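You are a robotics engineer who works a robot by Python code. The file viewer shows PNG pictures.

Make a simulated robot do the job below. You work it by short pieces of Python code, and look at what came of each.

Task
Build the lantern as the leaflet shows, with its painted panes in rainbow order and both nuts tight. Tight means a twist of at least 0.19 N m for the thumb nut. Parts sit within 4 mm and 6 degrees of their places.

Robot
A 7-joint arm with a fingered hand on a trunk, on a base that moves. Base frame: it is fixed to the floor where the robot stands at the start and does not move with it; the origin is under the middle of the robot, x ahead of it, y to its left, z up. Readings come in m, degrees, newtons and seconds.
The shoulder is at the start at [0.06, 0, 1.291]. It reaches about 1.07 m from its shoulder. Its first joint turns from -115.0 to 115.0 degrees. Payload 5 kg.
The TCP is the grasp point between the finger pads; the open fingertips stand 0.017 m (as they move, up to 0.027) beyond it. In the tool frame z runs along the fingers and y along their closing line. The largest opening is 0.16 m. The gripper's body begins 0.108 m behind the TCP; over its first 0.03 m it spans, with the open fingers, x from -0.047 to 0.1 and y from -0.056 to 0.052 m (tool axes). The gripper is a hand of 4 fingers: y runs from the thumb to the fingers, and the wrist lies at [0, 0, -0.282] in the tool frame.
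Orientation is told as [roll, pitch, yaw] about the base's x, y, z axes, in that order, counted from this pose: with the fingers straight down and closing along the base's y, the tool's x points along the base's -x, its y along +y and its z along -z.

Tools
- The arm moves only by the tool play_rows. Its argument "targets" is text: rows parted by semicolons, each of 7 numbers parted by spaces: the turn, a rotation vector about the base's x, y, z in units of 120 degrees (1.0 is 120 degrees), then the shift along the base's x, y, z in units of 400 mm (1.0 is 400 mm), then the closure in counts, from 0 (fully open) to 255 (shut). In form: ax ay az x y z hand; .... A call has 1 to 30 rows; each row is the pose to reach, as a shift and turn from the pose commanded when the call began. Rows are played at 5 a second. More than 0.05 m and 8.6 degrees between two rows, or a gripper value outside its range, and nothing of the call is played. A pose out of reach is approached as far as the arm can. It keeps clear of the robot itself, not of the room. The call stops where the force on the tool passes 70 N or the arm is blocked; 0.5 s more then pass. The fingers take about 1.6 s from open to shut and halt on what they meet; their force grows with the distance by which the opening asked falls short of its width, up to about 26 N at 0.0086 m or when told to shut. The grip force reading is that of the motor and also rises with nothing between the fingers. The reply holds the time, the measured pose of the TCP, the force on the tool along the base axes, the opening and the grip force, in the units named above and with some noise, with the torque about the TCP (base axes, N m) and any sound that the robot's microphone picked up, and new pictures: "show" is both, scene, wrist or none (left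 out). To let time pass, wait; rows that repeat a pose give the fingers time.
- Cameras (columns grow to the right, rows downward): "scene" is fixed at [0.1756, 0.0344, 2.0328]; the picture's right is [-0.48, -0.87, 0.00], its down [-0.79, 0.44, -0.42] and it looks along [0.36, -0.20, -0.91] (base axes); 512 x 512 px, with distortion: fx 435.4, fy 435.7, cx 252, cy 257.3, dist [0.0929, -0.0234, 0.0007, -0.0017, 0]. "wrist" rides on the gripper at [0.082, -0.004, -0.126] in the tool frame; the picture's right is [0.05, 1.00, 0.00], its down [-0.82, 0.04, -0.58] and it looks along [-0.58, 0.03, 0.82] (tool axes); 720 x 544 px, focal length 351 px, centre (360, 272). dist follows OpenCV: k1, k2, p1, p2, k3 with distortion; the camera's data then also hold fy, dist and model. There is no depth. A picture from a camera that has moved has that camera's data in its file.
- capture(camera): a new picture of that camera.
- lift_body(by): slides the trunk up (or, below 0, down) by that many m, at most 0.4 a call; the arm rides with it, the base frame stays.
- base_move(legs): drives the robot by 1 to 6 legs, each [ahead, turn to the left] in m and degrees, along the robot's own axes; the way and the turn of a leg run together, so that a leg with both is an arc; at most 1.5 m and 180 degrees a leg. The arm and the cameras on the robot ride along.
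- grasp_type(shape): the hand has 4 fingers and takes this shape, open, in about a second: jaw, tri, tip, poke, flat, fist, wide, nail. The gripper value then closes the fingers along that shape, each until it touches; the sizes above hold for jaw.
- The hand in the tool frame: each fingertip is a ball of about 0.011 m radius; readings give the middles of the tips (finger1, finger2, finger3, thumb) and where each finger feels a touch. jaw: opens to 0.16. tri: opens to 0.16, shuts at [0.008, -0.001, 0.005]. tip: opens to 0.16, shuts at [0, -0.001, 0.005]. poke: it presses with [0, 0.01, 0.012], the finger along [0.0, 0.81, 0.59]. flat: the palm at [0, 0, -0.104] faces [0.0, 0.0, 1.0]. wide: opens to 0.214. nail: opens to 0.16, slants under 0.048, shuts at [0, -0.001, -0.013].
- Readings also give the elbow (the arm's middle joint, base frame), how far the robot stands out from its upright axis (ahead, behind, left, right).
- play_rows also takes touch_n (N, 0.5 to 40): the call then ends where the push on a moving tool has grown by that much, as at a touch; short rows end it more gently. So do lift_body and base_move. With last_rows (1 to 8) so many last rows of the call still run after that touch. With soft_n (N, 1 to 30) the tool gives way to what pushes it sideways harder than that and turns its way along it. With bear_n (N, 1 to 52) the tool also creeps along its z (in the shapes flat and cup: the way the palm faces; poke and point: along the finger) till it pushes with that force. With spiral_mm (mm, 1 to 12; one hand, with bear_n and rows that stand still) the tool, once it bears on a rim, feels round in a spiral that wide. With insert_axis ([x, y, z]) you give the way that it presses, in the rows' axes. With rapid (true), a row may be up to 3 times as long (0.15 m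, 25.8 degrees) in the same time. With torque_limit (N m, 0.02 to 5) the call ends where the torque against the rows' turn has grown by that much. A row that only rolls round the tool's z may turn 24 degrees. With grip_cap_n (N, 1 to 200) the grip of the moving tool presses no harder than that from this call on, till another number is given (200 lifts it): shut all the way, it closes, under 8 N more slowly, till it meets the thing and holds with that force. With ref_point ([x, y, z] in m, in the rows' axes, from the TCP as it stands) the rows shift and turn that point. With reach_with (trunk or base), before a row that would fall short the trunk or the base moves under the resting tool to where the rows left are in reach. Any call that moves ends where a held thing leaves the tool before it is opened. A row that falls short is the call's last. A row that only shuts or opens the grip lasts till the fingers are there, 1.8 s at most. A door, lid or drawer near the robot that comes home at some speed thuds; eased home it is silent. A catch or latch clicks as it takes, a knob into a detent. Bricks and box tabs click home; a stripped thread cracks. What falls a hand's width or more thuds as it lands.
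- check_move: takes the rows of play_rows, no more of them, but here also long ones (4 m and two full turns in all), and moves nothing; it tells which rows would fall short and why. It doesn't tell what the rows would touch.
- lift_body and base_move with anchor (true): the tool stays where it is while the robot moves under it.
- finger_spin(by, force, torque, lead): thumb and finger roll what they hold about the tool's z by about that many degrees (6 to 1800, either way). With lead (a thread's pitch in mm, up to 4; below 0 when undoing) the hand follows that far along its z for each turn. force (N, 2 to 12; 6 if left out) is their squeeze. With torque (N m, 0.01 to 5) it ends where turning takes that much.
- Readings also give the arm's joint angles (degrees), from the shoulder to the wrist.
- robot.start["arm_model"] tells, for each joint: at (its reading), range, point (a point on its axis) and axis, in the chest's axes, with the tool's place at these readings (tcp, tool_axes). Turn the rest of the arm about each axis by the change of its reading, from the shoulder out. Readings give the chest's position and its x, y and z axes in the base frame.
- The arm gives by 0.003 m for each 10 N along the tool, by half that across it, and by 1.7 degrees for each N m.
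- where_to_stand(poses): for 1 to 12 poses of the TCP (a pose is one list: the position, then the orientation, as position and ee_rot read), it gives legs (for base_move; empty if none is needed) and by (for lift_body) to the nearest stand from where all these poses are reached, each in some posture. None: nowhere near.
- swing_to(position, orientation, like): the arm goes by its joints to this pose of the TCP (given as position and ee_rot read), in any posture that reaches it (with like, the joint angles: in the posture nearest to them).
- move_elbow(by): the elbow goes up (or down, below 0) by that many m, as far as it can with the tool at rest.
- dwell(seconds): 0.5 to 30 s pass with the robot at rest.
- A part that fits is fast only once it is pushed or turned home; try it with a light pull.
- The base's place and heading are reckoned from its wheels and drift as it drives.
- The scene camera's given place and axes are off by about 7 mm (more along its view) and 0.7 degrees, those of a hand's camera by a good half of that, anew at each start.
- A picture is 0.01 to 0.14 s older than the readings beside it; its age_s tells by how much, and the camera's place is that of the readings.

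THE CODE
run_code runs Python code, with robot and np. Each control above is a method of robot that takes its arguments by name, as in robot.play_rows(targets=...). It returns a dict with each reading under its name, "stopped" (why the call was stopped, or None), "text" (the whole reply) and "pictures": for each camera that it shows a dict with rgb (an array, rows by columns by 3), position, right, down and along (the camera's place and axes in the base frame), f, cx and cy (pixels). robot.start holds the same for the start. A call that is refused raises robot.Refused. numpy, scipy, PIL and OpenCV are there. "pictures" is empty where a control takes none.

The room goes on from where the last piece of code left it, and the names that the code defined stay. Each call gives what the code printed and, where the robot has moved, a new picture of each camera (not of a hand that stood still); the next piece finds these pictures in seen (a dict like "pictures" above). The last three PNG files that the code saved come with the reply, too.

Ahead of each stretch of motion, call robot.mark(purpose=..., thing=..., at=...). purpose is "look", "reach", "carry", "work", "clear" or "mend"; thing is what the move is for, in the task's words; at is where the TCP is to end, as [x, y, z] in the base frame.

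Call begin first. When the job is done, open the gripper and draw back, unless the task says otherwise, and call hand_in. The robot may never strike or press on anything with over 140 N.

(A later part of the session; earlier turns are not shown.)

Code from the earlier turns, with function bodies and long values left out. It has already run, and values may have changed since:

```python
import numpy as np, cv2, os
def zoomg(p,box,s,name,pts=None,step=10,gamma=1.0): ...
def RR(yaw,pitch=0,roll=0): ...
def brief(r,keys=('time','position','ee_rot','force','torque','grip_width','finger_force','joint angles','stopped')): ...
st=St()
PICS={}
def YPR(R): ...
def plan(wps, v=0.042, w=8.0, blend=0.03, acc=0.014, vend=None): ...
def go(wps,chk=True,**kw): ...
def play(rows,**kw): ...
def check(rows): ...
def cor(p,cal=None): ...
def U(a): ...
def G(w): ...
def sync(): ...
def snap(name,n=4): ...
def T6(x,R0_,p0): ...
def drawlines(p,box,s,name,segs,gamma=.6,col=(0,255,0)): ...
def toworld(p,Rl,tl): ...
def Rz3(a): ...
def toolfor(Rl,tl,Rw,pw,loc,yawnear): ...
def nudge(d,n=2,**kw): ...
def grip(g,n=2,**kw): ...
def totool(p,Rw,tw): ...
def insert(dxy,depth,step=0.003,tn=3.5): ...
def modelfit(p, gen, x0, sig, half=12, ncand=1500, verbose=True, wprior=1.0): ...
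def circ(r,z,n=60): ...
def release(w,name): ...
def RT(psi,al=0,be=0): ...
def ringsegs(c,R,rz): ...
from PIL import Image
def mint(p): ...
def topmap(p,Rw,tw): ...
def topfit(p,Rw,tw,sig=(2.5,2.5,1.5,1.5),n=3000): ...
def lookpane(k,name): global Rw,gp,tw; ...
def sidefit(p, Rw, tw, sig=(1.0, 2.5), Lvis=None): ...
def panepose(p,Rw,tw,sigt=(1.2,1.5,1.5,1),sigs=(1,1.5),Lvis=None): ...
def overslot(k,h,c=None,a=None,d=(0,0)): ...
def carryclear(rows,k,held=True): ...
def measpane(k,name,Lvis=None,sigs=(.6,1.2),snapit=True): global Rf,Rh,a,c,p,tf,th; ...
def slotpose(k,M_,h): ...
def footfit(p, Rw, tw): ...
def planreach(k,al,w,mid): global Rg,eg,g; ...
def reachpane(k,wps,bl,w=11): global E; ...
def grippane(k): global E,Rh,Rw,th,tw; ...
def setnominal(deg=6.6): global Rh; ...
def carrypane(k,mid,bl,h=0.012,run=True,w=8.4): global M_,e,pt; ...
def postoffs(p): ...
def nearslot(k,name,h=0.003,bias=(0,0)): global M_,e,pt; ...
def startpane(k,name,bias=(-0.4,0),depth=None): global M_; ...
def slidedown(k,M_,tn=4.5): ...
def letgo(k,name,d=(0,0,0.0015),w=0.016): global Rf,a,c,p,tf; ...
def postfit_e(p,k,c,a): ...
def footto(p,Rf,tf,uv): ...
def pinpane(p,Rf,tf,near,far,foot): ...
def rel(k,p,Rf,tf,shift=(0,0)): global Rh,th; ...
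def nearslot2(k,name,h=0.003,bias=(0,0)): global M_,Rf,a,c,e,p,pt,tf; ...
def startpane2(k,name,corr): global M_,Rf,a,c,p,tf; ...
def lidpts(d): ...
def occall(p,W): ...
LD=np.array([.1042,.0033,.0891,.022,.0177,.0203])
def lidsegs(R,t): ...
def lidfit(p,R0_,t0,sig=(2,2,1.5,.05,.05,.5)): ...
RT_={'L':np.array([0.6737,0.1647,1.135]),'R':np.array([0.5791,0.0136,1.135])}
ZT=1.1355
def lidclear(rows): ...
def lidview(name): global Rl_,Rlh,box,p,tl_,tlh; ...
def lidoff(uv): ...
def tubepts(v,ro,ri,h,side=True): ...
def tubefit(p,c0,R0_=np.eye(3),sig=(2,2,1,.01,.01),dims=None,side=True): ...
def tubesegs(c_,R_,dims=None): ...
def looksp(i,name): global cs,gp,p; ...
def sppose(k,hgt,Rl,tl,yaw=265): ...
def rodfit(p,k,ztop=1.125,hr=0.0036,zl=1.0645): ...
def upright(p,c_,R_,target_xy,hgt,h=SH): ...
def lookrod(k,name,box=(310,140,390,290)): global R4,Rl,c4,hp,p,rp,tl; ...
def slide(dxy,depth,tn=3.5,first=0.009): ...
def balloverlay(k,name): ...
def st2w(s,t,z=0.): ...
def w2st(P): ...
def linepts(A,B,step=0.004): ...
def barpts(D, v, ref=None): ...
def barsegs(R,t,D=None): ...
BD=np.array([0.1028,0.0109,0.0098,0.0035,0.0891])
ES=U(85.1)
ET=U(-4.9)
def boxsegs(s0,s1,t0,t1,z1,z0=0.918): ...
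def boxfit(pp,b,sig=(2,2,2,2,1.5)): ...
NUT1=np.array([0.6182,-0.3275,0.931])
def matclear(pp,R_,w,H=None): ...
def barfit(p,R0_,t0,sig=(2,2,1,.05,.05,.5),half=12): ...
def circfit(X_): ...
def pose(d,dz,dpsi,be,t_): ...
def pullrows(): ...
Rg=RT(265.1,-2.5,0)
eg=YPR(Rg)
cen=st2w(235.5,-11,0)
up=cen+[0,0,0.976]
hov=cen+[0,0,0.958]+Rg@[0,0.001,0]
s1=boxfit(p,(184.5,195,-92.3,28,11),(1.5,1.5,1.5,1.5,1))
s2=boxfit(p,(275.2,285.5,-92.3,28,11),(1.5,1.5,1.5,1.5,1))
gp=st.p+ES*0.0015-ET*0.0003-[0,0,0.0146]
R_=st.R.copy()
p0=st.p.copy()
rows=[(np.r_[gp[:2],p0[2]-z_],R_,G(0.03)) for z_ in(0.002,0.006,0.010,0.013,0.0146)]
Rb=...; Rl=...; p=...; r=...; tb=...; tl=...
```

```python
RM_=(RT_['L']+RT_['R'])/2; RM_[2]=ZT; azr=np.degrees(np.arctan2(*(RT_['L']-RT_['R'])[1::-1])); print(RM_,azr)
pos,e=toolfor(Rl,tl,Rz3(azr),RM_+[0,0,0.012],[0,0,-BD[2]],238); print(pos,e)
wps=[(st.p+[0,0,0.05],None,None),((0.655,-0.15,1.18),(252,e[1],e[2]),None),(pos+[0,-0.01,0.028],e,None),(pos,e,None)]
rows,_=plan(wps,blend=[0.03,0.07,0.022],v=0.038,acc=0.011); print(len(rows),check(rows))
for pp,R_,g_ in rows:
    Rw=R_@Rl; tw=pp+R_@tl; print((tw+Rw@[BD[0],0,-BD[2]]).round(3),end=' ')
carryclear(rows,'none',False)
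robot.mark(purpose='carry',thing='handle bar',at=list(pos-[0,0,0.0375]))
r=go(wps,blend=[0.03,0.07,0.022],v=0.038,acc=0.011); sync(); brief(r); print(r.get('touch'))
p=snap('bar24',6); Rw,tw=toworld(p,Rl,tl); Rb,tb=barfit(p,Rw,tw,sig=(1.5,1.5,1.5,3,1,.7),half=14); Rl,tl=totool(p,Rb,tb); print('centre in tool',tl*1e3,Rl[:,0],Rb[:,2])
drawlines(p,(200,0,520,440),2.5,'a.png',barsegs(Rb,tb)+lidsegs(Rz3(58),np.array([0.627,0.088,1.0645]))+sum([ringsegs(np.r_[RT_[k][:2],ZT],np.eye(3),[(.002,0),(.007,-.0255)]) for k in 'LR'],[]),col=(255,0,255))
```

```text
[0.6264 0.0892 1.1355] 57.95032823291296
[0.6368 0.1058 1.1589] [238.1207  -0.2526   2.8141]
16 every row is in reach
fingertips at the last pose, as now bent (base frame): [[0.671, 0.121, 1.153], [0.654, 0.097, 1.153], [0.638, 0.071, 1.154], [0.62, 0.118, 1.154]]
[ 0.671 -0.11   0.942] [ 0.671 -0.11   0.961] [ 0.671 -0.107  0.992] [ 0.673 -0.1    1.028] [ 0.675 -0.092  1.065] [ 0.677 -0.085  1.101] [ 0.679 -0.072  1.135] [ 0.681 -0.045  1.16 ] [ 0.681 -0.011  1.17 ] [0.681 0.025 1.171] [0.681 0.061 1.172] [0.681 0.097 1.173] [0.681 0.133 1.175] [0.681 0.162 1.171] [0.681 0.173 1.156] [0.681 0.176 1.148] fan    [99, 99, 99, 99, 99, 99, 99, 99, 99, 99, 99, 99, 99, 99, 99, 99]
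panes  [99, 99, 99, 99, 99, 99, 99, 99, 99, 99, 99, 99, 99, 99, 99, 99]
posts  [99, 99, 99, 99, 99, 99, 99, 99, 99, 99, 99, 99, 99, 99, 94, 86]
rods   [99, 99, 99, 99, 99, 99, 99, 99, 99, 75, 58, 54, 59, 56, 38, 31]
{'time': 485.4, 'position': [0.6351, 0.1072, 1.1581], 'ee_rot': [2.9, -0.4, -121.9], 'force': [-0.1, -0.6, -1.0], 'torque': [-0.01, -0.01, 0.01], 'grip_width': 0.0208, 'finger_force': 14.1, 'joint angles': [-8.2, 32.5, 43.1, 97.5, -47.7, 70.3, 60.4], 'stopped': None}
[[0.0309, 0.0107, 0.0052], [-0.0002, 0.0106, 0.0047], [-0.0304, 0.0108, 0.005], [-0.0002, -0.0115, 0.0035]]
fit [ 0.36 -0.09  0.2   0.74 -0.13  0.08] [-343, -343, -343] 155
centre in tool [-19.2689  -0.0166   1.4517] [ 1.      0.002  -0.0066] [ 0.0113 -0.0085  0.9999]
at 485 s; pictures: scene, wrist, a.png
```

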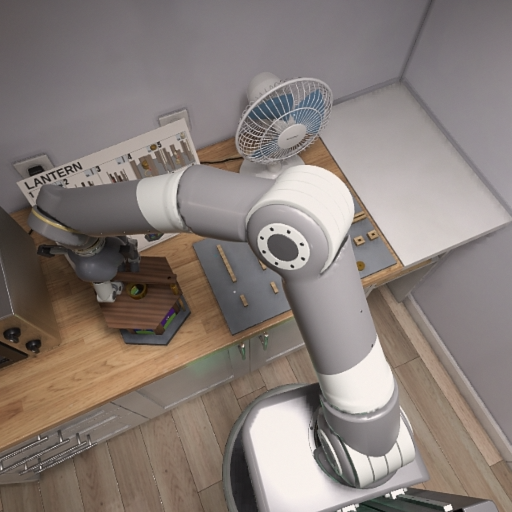

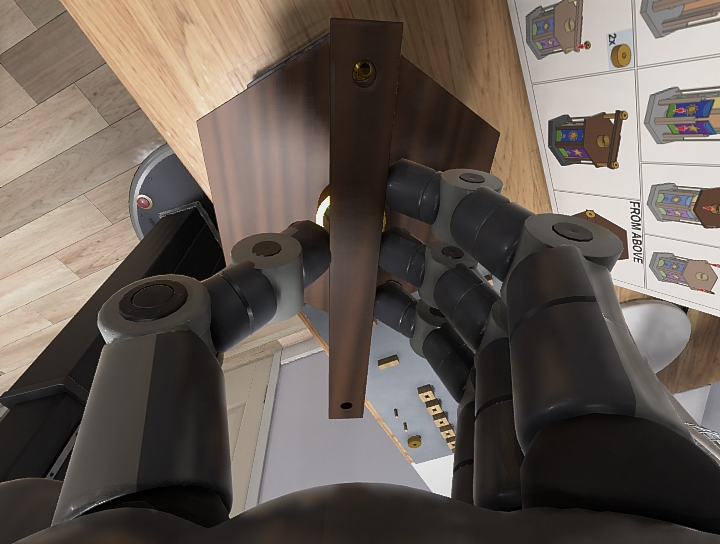

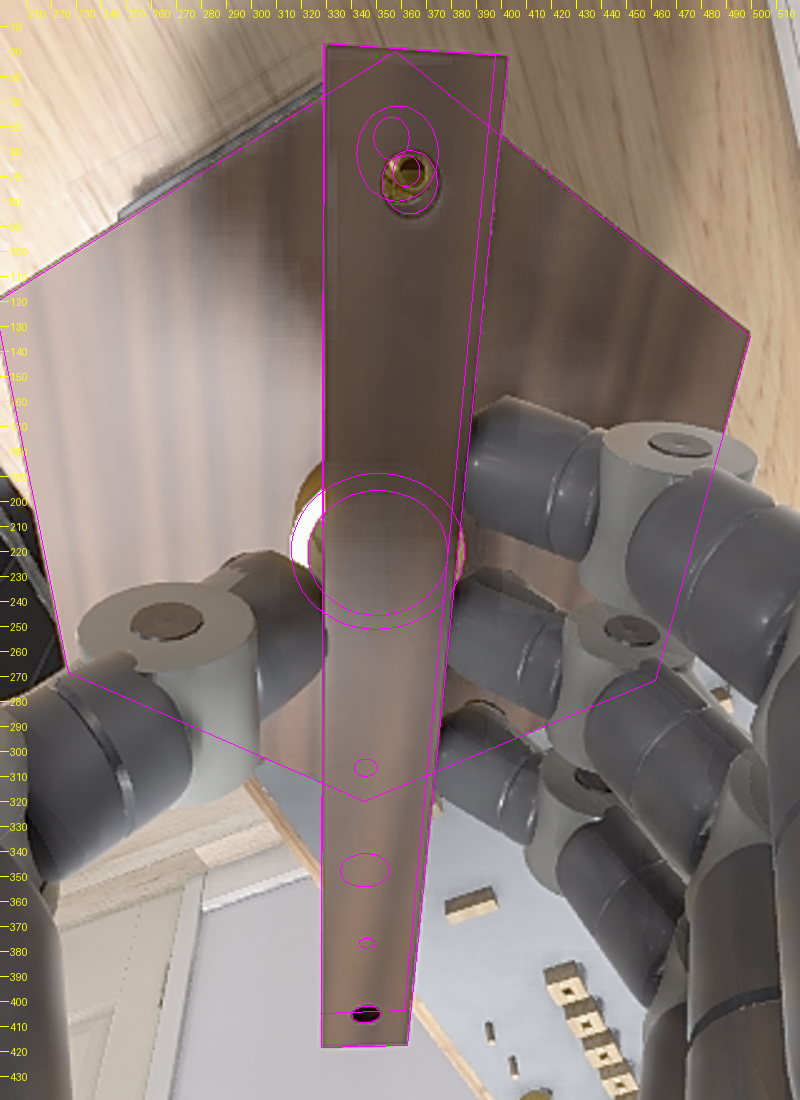

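```python
def barocc(p,W,Rb,tb):
    o=Rb.T@(cor(p)['position']-tb); L=(W-tb)@Rb; m=np.zeros(len(W),bool)
    for z_ in(0,-BD[2]):
        f=(z_-o[2])/(L[:,2]-o[2]); X_=o+f[:,None]*(L-o); m|=(np.abs(X_[:,0])<BD[0]+.001)&(np.abs(X_[:,1])<BD[1]+.001)
    return m
def lidfit2(p,R0_,t0,sig=(2,2,1.5,.05,.05,.5)):
    P,T=lidpts(LD); W=P@R0_.T+t0; k=~occall(p,W)&~barocc(p,W,Rb,tb); P,T=P[k],T[k]
    def gen(x): R,t=T6(x,R0_,t0); return P@R.T+t,T@R.T
    x=modelfit(p,gen,np.zeros(6),sig,half=10,ncand=2000); return T6(x,R0_,t0)
def barlook(name,box=(335,40,395,105)):
    global p,Rb,tb,Rl,tl,Rli,tli,hL,hR,rL,rR
    if name: p=snap(name,6); Rw,tw=toworld(p,Rl,tl); Rb,tb=barfit(p,Rw,tw,sig=(1,1,1,2,1,.5),half=14); Rl,tl=totool(p,Rb,tb)
    Rli,tli=lidfit2(p,Rz3(58),np.array([0.6265,0.0888,1.0645])); zt=tli[2]+0.071
    hL,hR=[tb+Rb@[s*BD[4],0,-BD[2]] for s in(1,-1)]; rL,rR=[np.r_[(tli+Rli@[s*LD[2],0,0])[:2],zt] for s in(1,-1)]; rL[0]+=0.0005
    print('lid',tli,np.degrees(np.arctan2(Rli[1,0],Rli[0,0])),'bar az',np.degrees(np.arctan2(Rb[1,0],Rb[0,0])),'n',Rb[:,2])
    print('rod-hole (along,across,z) L',(Rz3(58).T@(rL-hL)*1e3).round(1),'R',(Rz3(58).T@(rR-hR)*1e3).round(1))
    segs=ringsegs(hL,Rb,[(BD[3],0),(BD[3],BD[2])])+ringsegs(rL,np.eye(3),[(.002,0),(.0029,-.001)])
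    drawlines(p,box,14,'a.png',segs,col=(255,0,255)); zoomg(p,box,14,'b.png',gamma=.6,step=5)
barlook(None)
```

```text
fit [ 0.32 -0.55  0.9   0.    0.    0.17] [-193, -193, -193] 76
lid [0.6271 0.0888 1.0654] 58.172807557648866 bar az 58.02563749793052 n [ 0.0113 -0.0085  0.9999]
rod-hole (along,across,z) L [ -0.5  -2.  -11.4] R [ -0.8  -2.  -11.1]
at 485 s; pictures: a.png, b.png
```

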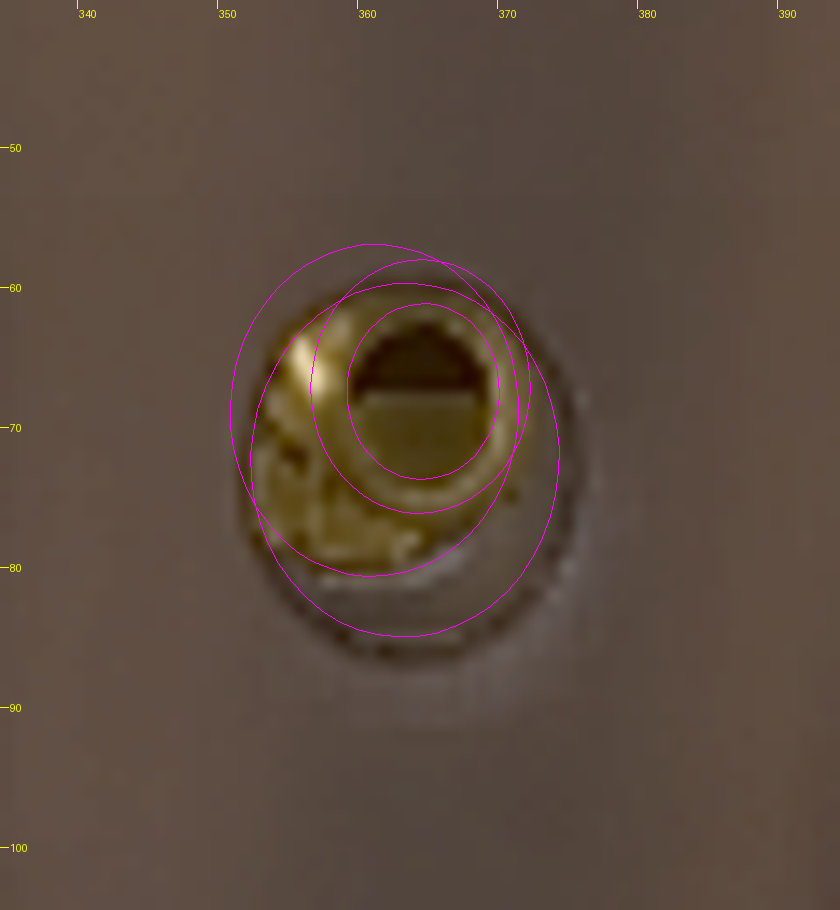

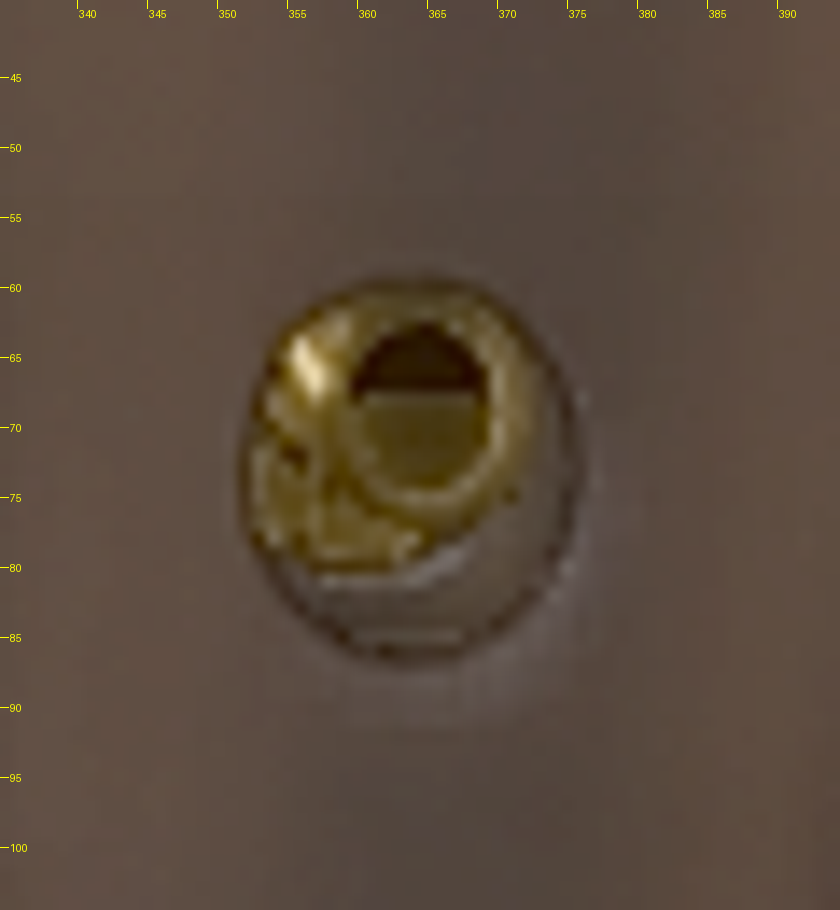

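```python
mid_=(rL+rR)/2-U(58)*0.0002; azr=np.degrees(np.arctan2(*(rL-rR)[1::-1]))
pos,e=toolfor(Rl,tl,Rz3(azr),mid_+[0,0,0.003],[0,0,-BD[2]],238); print((pos-st.p)*1e3,e)
r=go([(pos,e,None)],chk=False,acc=0.004); sync(); barlook('bar25')
```

```text
[ 1.0808 -1.6991 -8.282 ] [238.1253  -0.3851   3.5518]
fit [ 0.05 -0.1   0.28  0.32 -0.15 -0.1 ] [-336, -336, -336] 156
fit [-0.35 -0.69  0.12  0.    0.    0.14] [-186, -186, -186] 74
lid [0.6269 0.0881 1.0646] 58.13826358480154 bar az 57.40602610766202 n [ 0.0037 -0.0015  1.    ]
rod-hole (along,across,z) L [-0.4  1.  -3.5] R [-0.7 -0.9 -3.6]
at 486 s; pictures: scene, wrist, a.png, b.png
```

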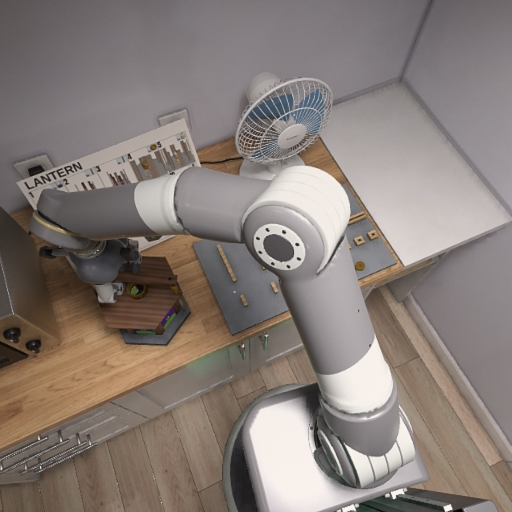

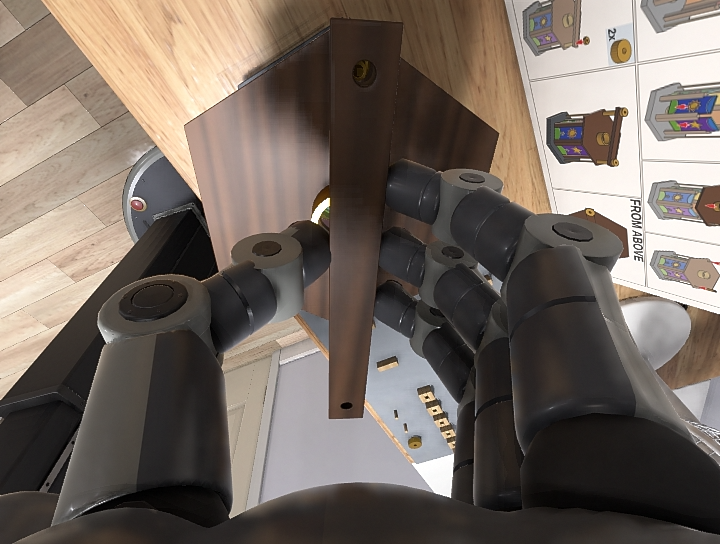

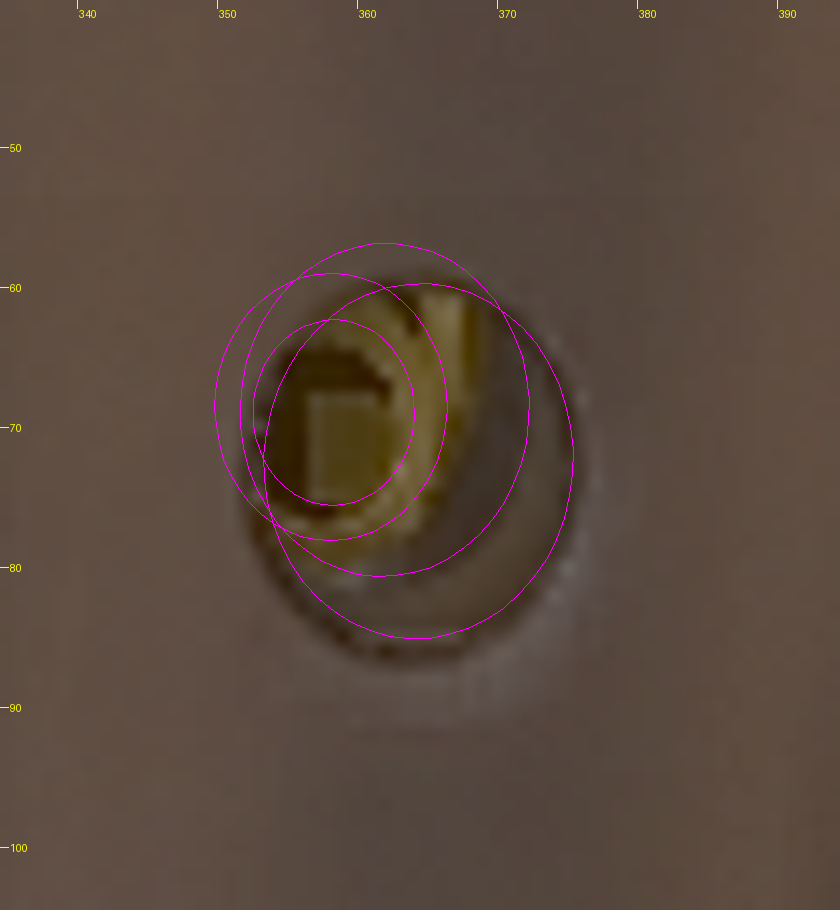

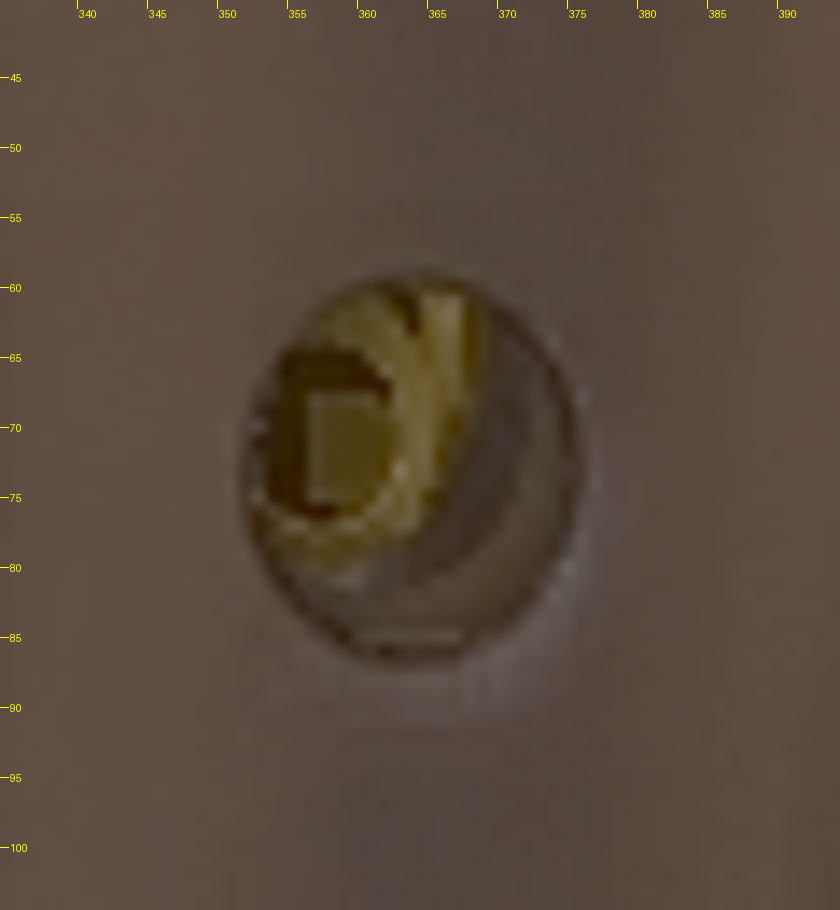

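```python
mid_=(rL+rR)/2-U(58)*0.0001; azr=np.degrees(np.arctan2(*(rL-rR)[1::-1]))
pos,e=toolfor(Rl,tl,Rz3(azr),mid_,[0,0,-BD[2]],238); R_=RR(*e); p0=st.p.copy(); print((pos-st.p)*1e3,e)
r=play([(pos+[0,0,z_],R_,255) for z_ in(0.003,0.002,0,-0.002,-0.0045,-0.0075)],touch_n=2.5); sync(); print(r['time'],r['force'],r['torque'],r['stopped'],(st.p-p0)*1e3); barlook('bar26')
zoomg(p,(320,380,375,430),14,'c.png',gamma=.5,step=5)
```

```text
[-0.6114 -0.4054 -3.5561] [238.1929  -0.5357   3.8739]
487.9 [0.2, 0.6, 0.6] [0.04, 0.0, 0.01] stopped in row 5: the force on the tool changed by as much as was asked; the commanded pose now lies on the row's line, as far along as the tool got [ 1.2416 -0.2408 -3.2733]
fit [-0.01  0.25  0.61  0.13 -0.81  0.16] [-341, -341, -340] 156
fit [ 0.5  -0.19 -0.18 -0.   -0.    0.26] [-192, -192, -192] 76
lid [0.6269 0.0891 1.0643] 58.264112664146545 bar az 58.440837067344816 n [-0.0103 -0.012   0.9999]
rod-hole (along,across,z) L [-0.2  1.4 -2.6] R [-0.5  2.3  0.2]
at 488 s; pictures: scene, wrist, a.png, b.png, c.png
```

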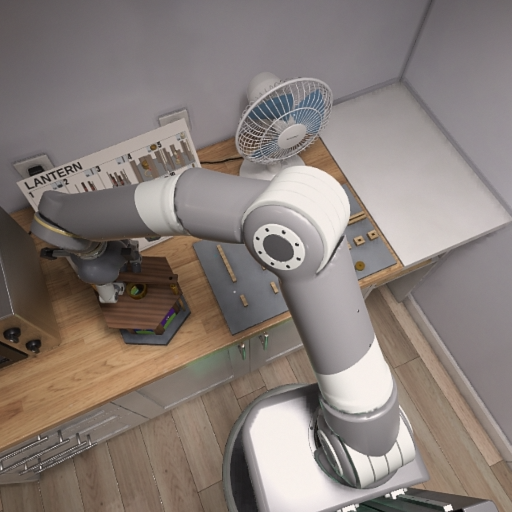

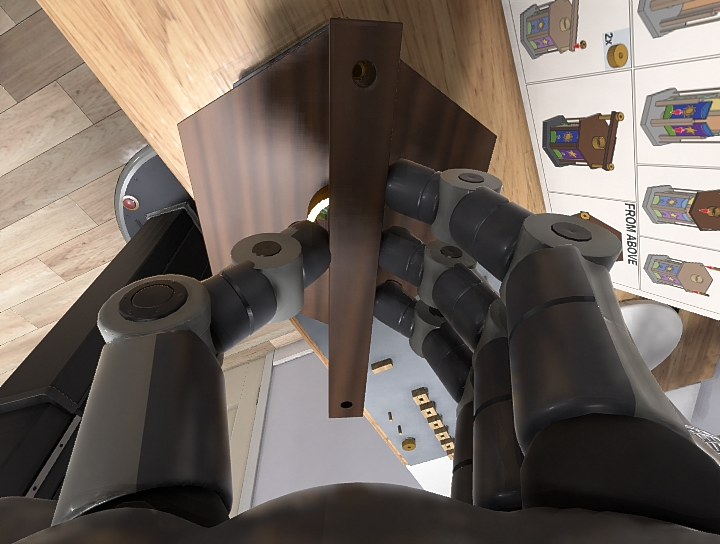

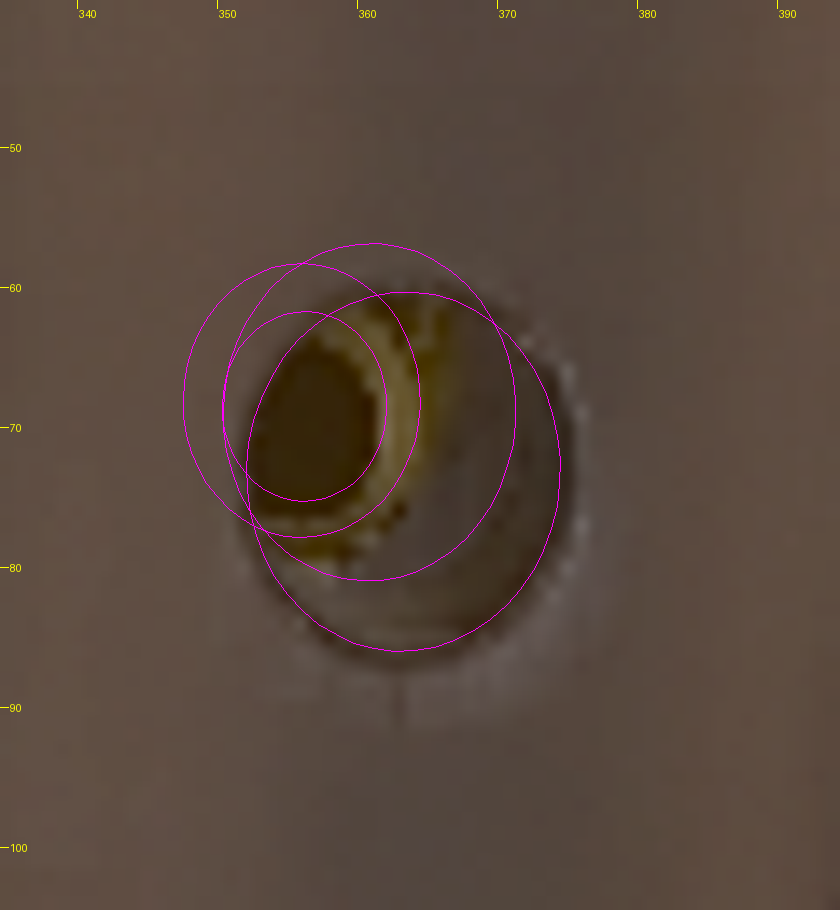

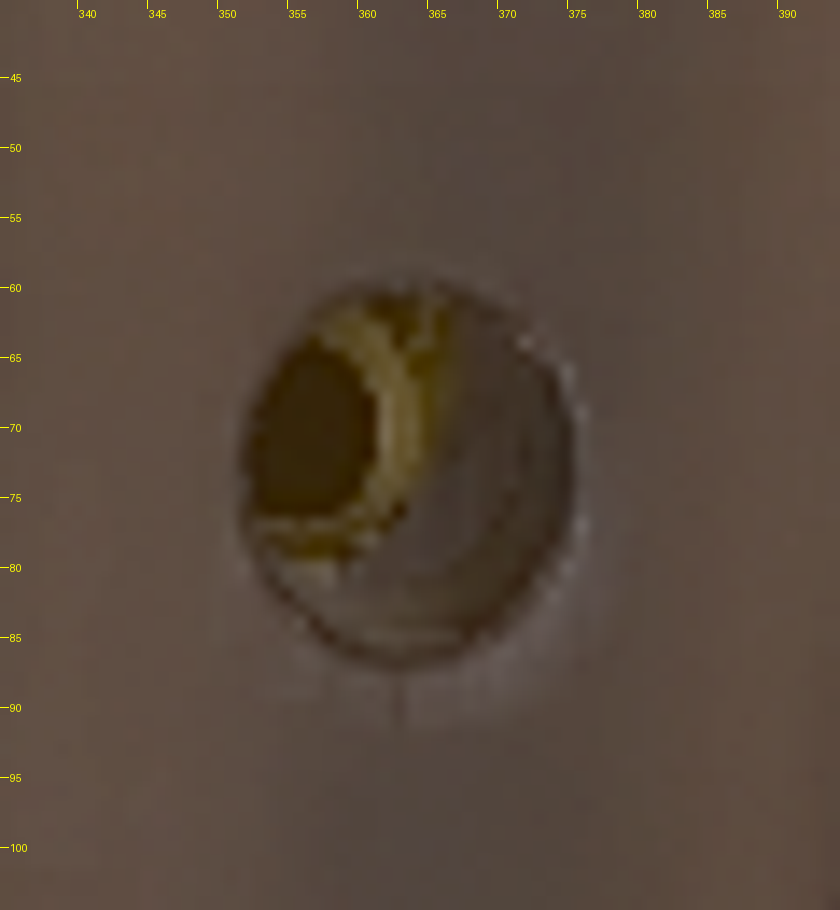

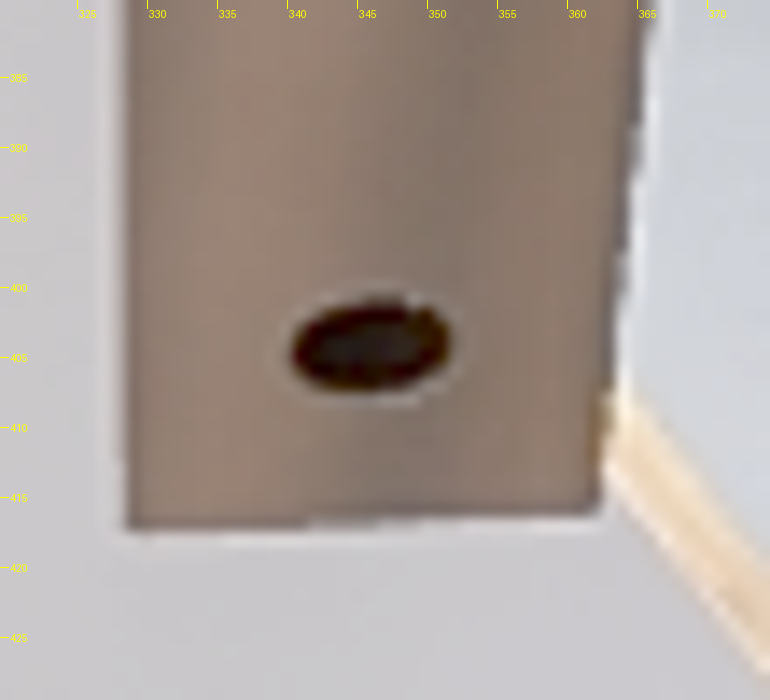

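```python
r=nudge(Rz3(58)@np.array([-0.4,1.8,0.7])); barlook('bar27')
```

```text
asked [-1.7  0.6  0.7] moved [-2.3 -0.5  1.6] [-9.1, 32.7, 42.1, 98.6, -48.9, 68.4, 62.2] [-0.3, -0.1, -1.0] None
fit [-0.06  0.03  0.42  0.82 -0.03  0.03] [-352, -352, -352] 159
fit [-0.12 -0.79  0.63 -0.   -0.    0.25] [-190, -190, -190] 74
lid [0.6271 0.0883 1.0651] 58.24734365967739 bar az 58.48502666750847 n [ 0.0008 -0.0179  0.9998]
rod-hole (along,across,z) L [ 0.9 -1.2 -3.7] R [ 0.6 -0.  -1.1]
at 488 s; pictures: scene, wrist, a.png, b.png
```

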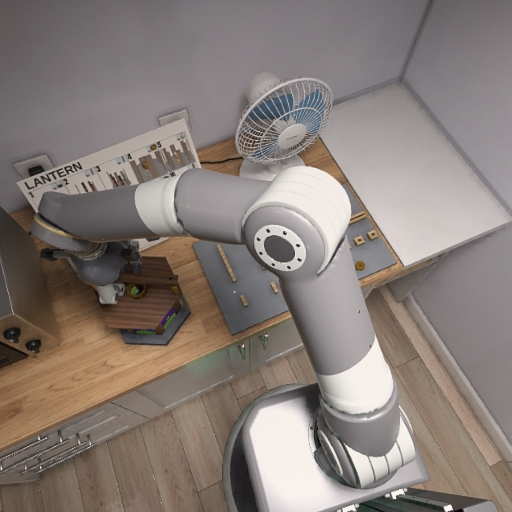

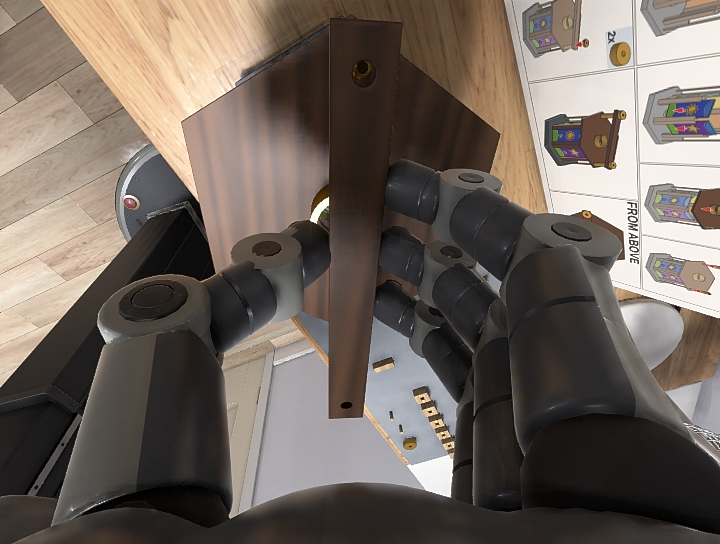

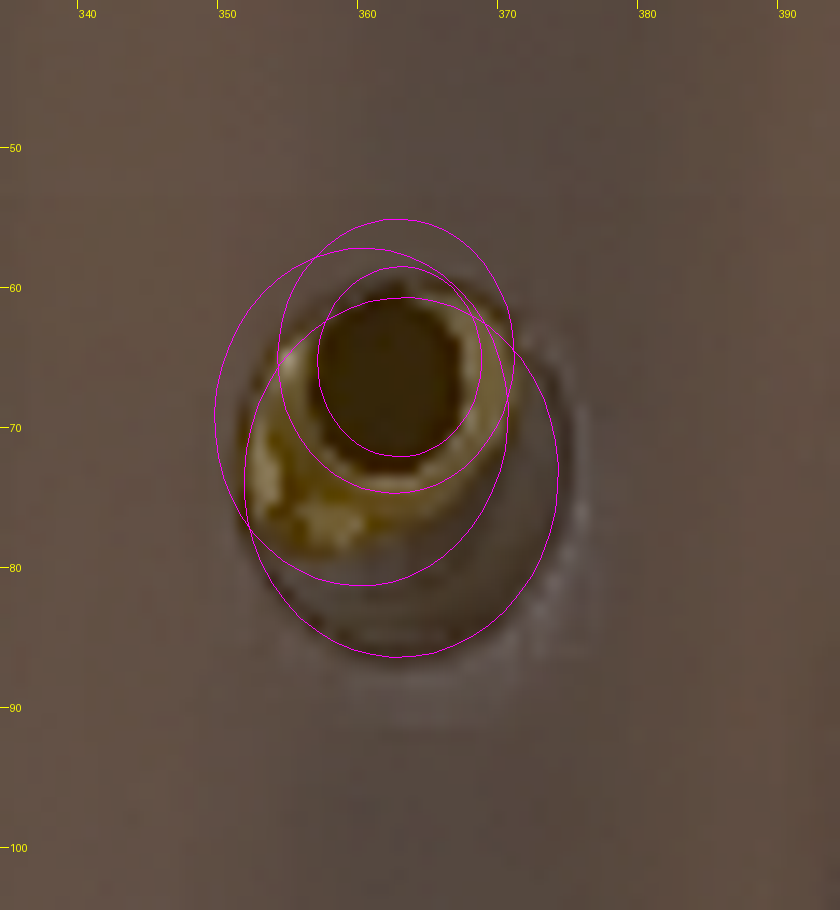

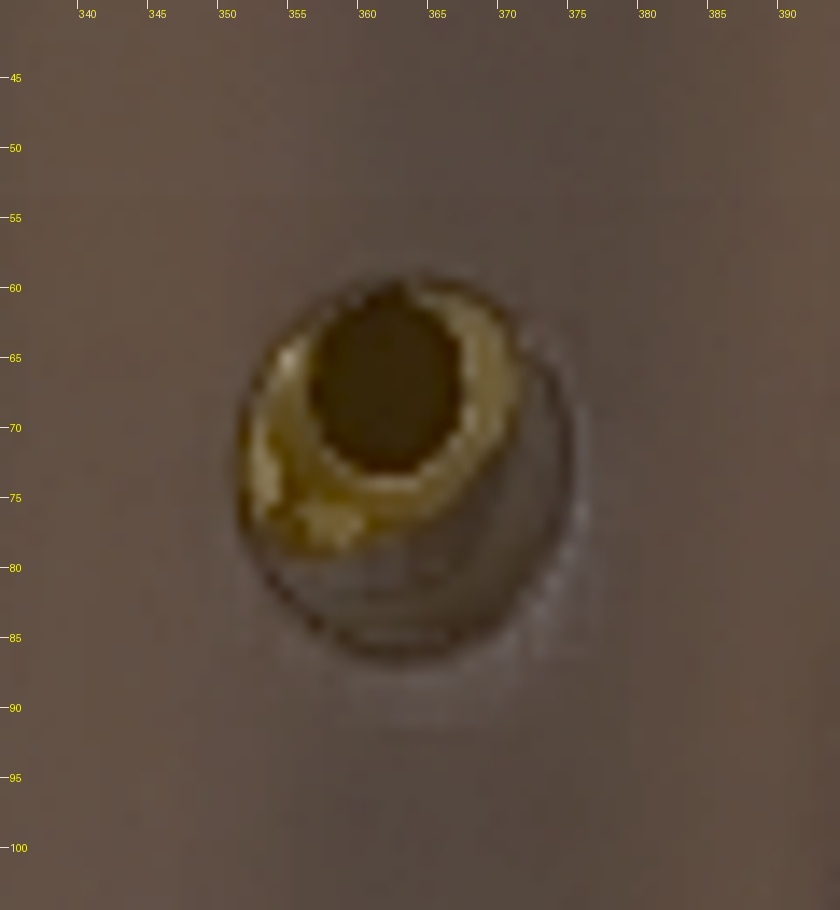

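```python
r=insert(np.zeros(2),0.012,step=0.003,tn=4); print(r['torque']); barlook('bar28'); zoomg(p,(320,380,375,430),14,'c.png',gamma=.5,step=5)
```

```text
moved [  0.4   0.5 -12.4] [1.1, 0.1, -1.1] 13.9 None None
[0.0, -0.01, -0.02]
fit [ 0.01  0.26  0.46  0.15 -0.07 -0.25] [-331, -331, -331] 160
fit [ 0.47  0.21  0.32 -0.    0.    0.2 ] [-171, -171, -171] 67
lid [0.6266 0.0893 1.0648] 58.19810583859678 bar az 58.13286928060326 n [ 0.0049 -0.0201  0.9998]
rod-hole (along,across,z) L [0.8 0.1 7.9] R [ 0.5  0.3 10.5]
at 490 s; pictures: scene, wrist, a.png, b.png, c.png
```

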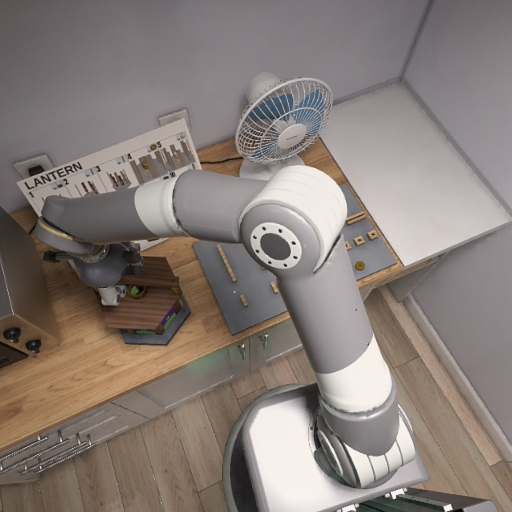

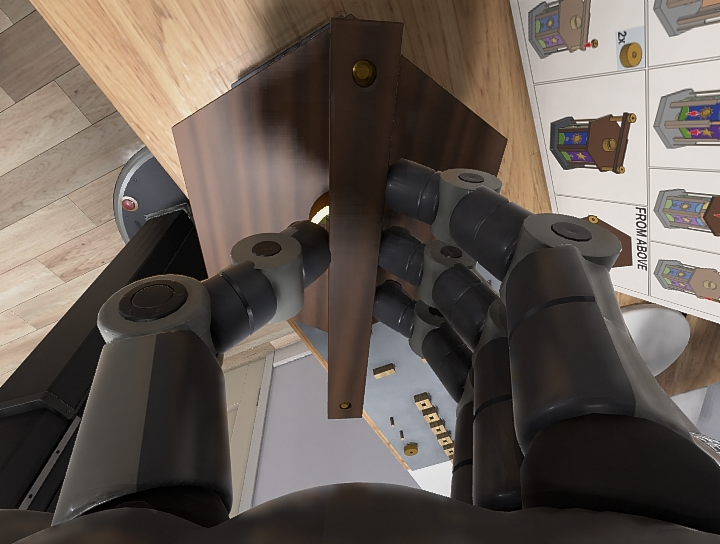

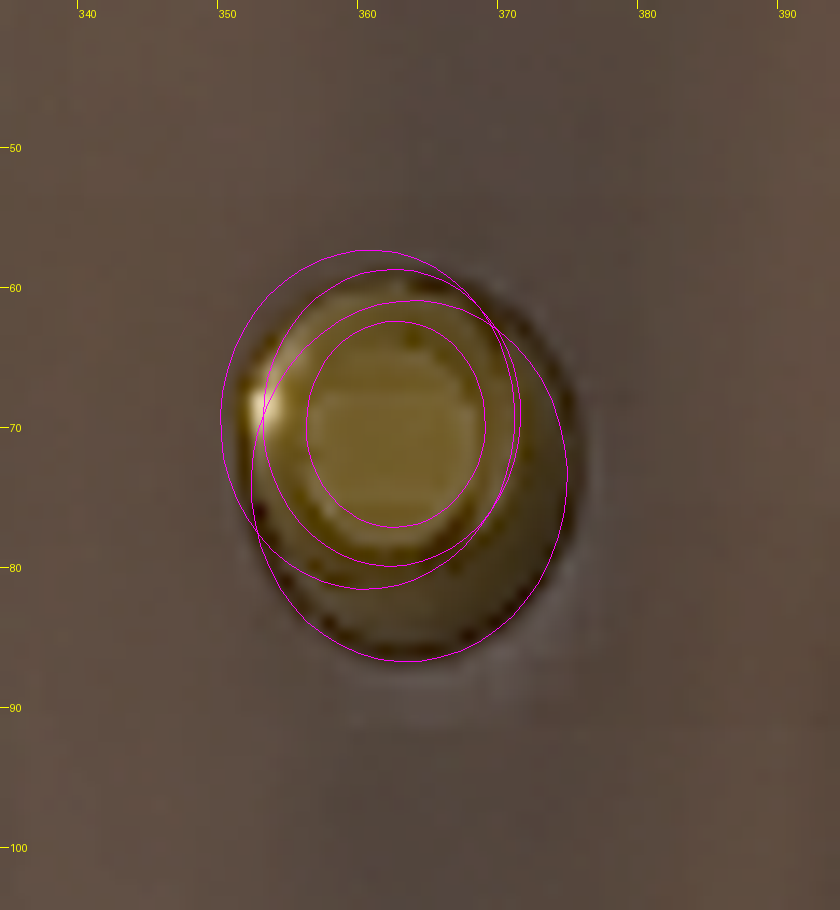

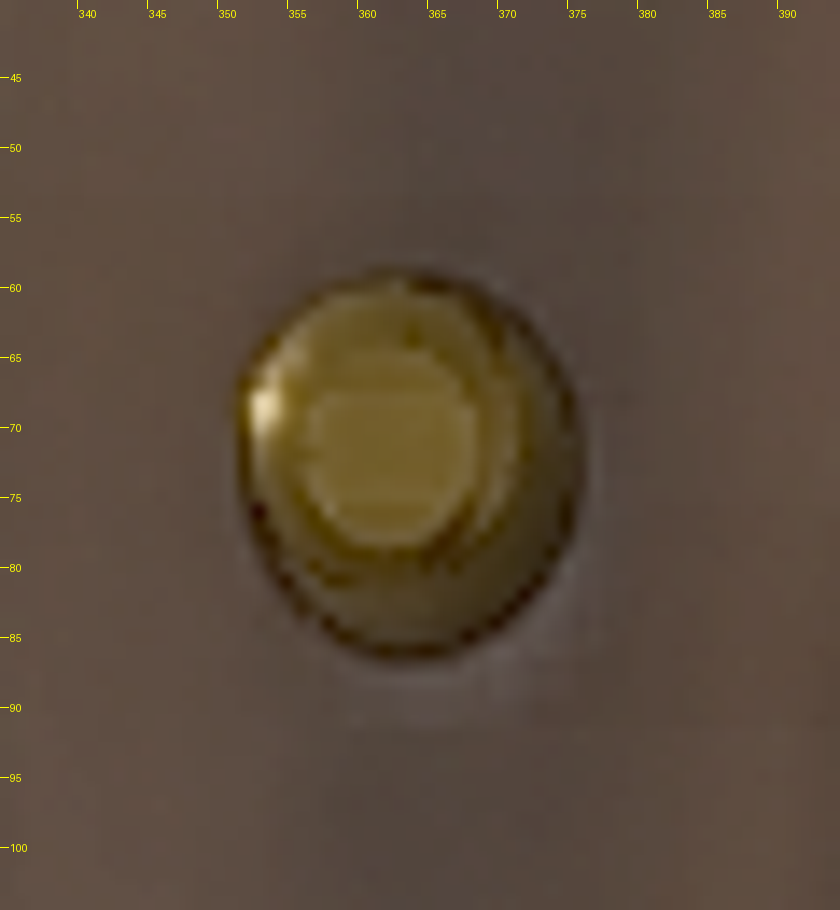

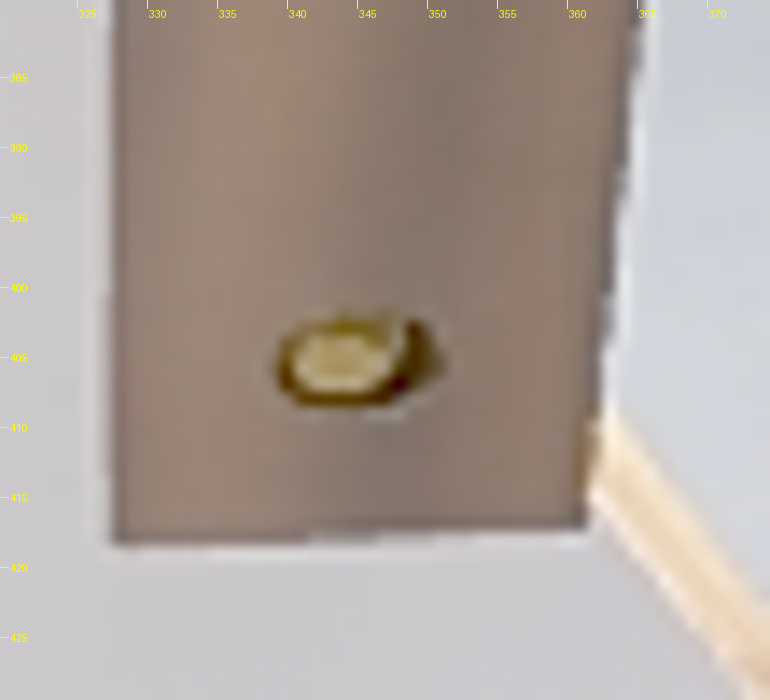

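```python
r=insert((Rz3(58)@np.array([0.3,0.3,0]))[:2]*1e-3,0.018,step=0.0045,tn=4); print(r['torque'])
p=snap('bar29',6); Rw,tw=toworld(p,Rl,tl); Rb,tb=barfit(p,Rw,tw,sig=(1,1,1.5,2,1,.5),half=14); print(tb,Rb[:,2])
if tb[2]<1.1235:
    release(0.04,'handle bar'); p=snap('bar30',6); Rb,tb=barfit(p,Rb,tb,sig=(1,1,2,2,1,.5),half=14); Rli,tli=lidfit2(p,Rz3(58),np.array([0.6265,0.0888,1.0645])); print(tb,Rb[:,2],tli)
```

```text
moved [ -1.1   0.1 -13.2] [0.1, -0.2, 1.4] 14.2 stopped in row 5: the force on the tool changed by as much as was asked; the commanded pose now lies on the row's line, as far along as the tool got None
[-0.02, -0.01, -0.03]
fit [ 0.05 -0.02 -0.98 -0.02  0.18  0.07] [-315, -315, -315] 161
[0.6257 0.0886 1.1222] [ 0.0058 -0.0177  0.9998]
released 492.6 0.0403 [0.6, -0.6, -0.7]
fit [ 0.05 -0.03  0.06  0.02  0.08 -0.04] [-313, -313, -313] 168
fit [-0.1   0.52  0.88 -0.    0.    0.19] [-260, -260, -260] 100
[0.6257 0.0886 1.1223] [ 0.0068 -0.0167  0.9998] [0.626  0.089  1.0654]
at 493 s; pictures: scene, wrist
```

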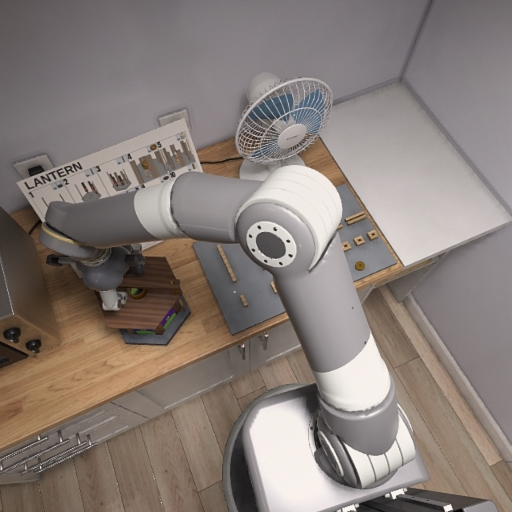

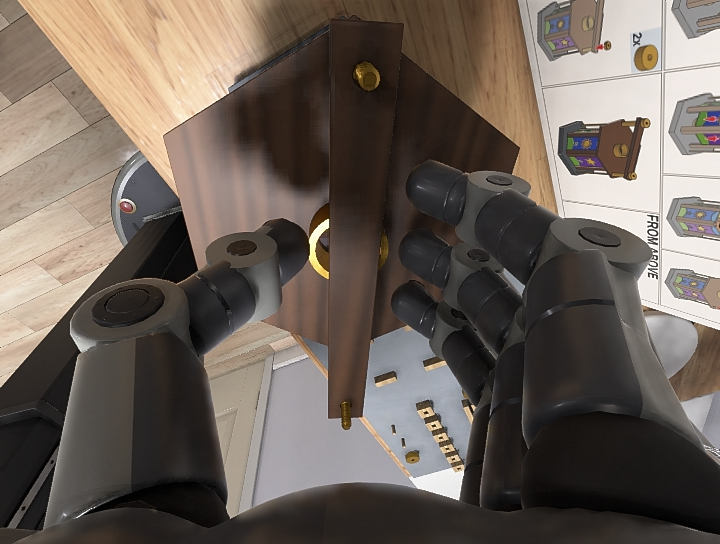

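```python
def nutfit0(pp,c0):
    q=cor(pp); v=q['position']-c0; t_=np.linspace(0,2*np.pi,72,endpoint=False); kb=(np.c_[np.cos(t_),np.sin(t_)]@v[:2])>0.018
    def gen(x):
        ro,ri,h=.0135+x[3]*1e-3,.003+x[4]*1e-3,.013+x[5]*1e-3; A=circ(ro,0,72);B=circ(ri,0,30);C=circ(ro,-h,72)
        return np.vstack([A[0],B[0],C[0][kb]])+c0+x[:3]*1e-3,np.vstack([A[1],B[1],C[1][kb]])
    return modelfit(pp,gen,np.zeros(6),(2,2,.7,.7,.4,1.5),half=10,ncand=1500)
for k in ('bar1','bar2','bar3','bar11','bar17','bar21'): print(k,end=' '); nutfit0(PICS[k],NUT1)
NUT2=np.array([0.4585,-0.4637,0.931])
for k in ('sp2','sp2b'): print(k,end=' '); nutfit0(PICS[k],NUT2)
def crop(k,box,s,g=.8): zoomg(PICS[k],box,s,'t.png',gamma=g,step=5); return np.array(Image.open('t.png'))
Image.fromarray(np.hstack([crop('sp2r',(340,255,380,315),14),crop('sp1d',(332,252,372,312),14),crop('bar30',(336,400,356,430),28)])).save('a.png')
Image.fromarray(np.hstack([crop('bar11',(195,335,265,405),9),crop('bar2',(303,108,373,178),9,1.5)])).save('b.png')
print(w2st(NUT2),w2st(np.array([0.4676,-0.4059])))
for k in('sp2b',):
    for b in[(78,104,-135,-108,14),(34,60,-135,-108,14),(-10,16,-135,-108,14),(-54,-28,-135,-108,14),(-98,-72,-135,-108,14)]: print(boxfit(PICS['sp2r'],b).round(0))
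```

```text
bar1 fit [ 0.04 -1.05 -0.03 -0.43  0.17 -3.52] [-337, -337, -337] 130
bar2 fit [-1.38 -0.46 -0.03 -0.41  0.1  -3.64] [-335, -335, -335] 130
bar3 fit [-0.82 -1.93  0.13 -0.33  0.09 -0.17] [-280, -280, -280] 133
bar11 fit [-1.21 -0.67  0.16 -0.41  0.08 -0.74] [-291, -291, -291] 136
bar17 fit [-0.53 -1.85  0.31 -0.38 -0.05 -0.63] [-308, -308, -308] 136
bar21 fit [ 0.53  0.47 -0.14 -0.38  0.09  0.12] [-298, -298, -298] 136
sp2 fit [-0.2  -0.76  0.01 -0.39  0.12 -3.94] [-269, -269, -269] 135
sp2b fit [ 0.87 -2.28  0.17 -0.46 -0.08 -3.78] [-270, -270, -270] 135
[ -50.478 -193.094] [   7.8881 -188.9644]
[  76.  100. -136. -112.   14.]
[  32.   56. -136. -114.   14.]
[ -12.   10. -136. -113.   14.]
[ -55.  -29. -137. -113.   15.]
[ -99.  -74. -137. -114.   15.]
at 493 s; pictures: a.png, t.png, b.png
```

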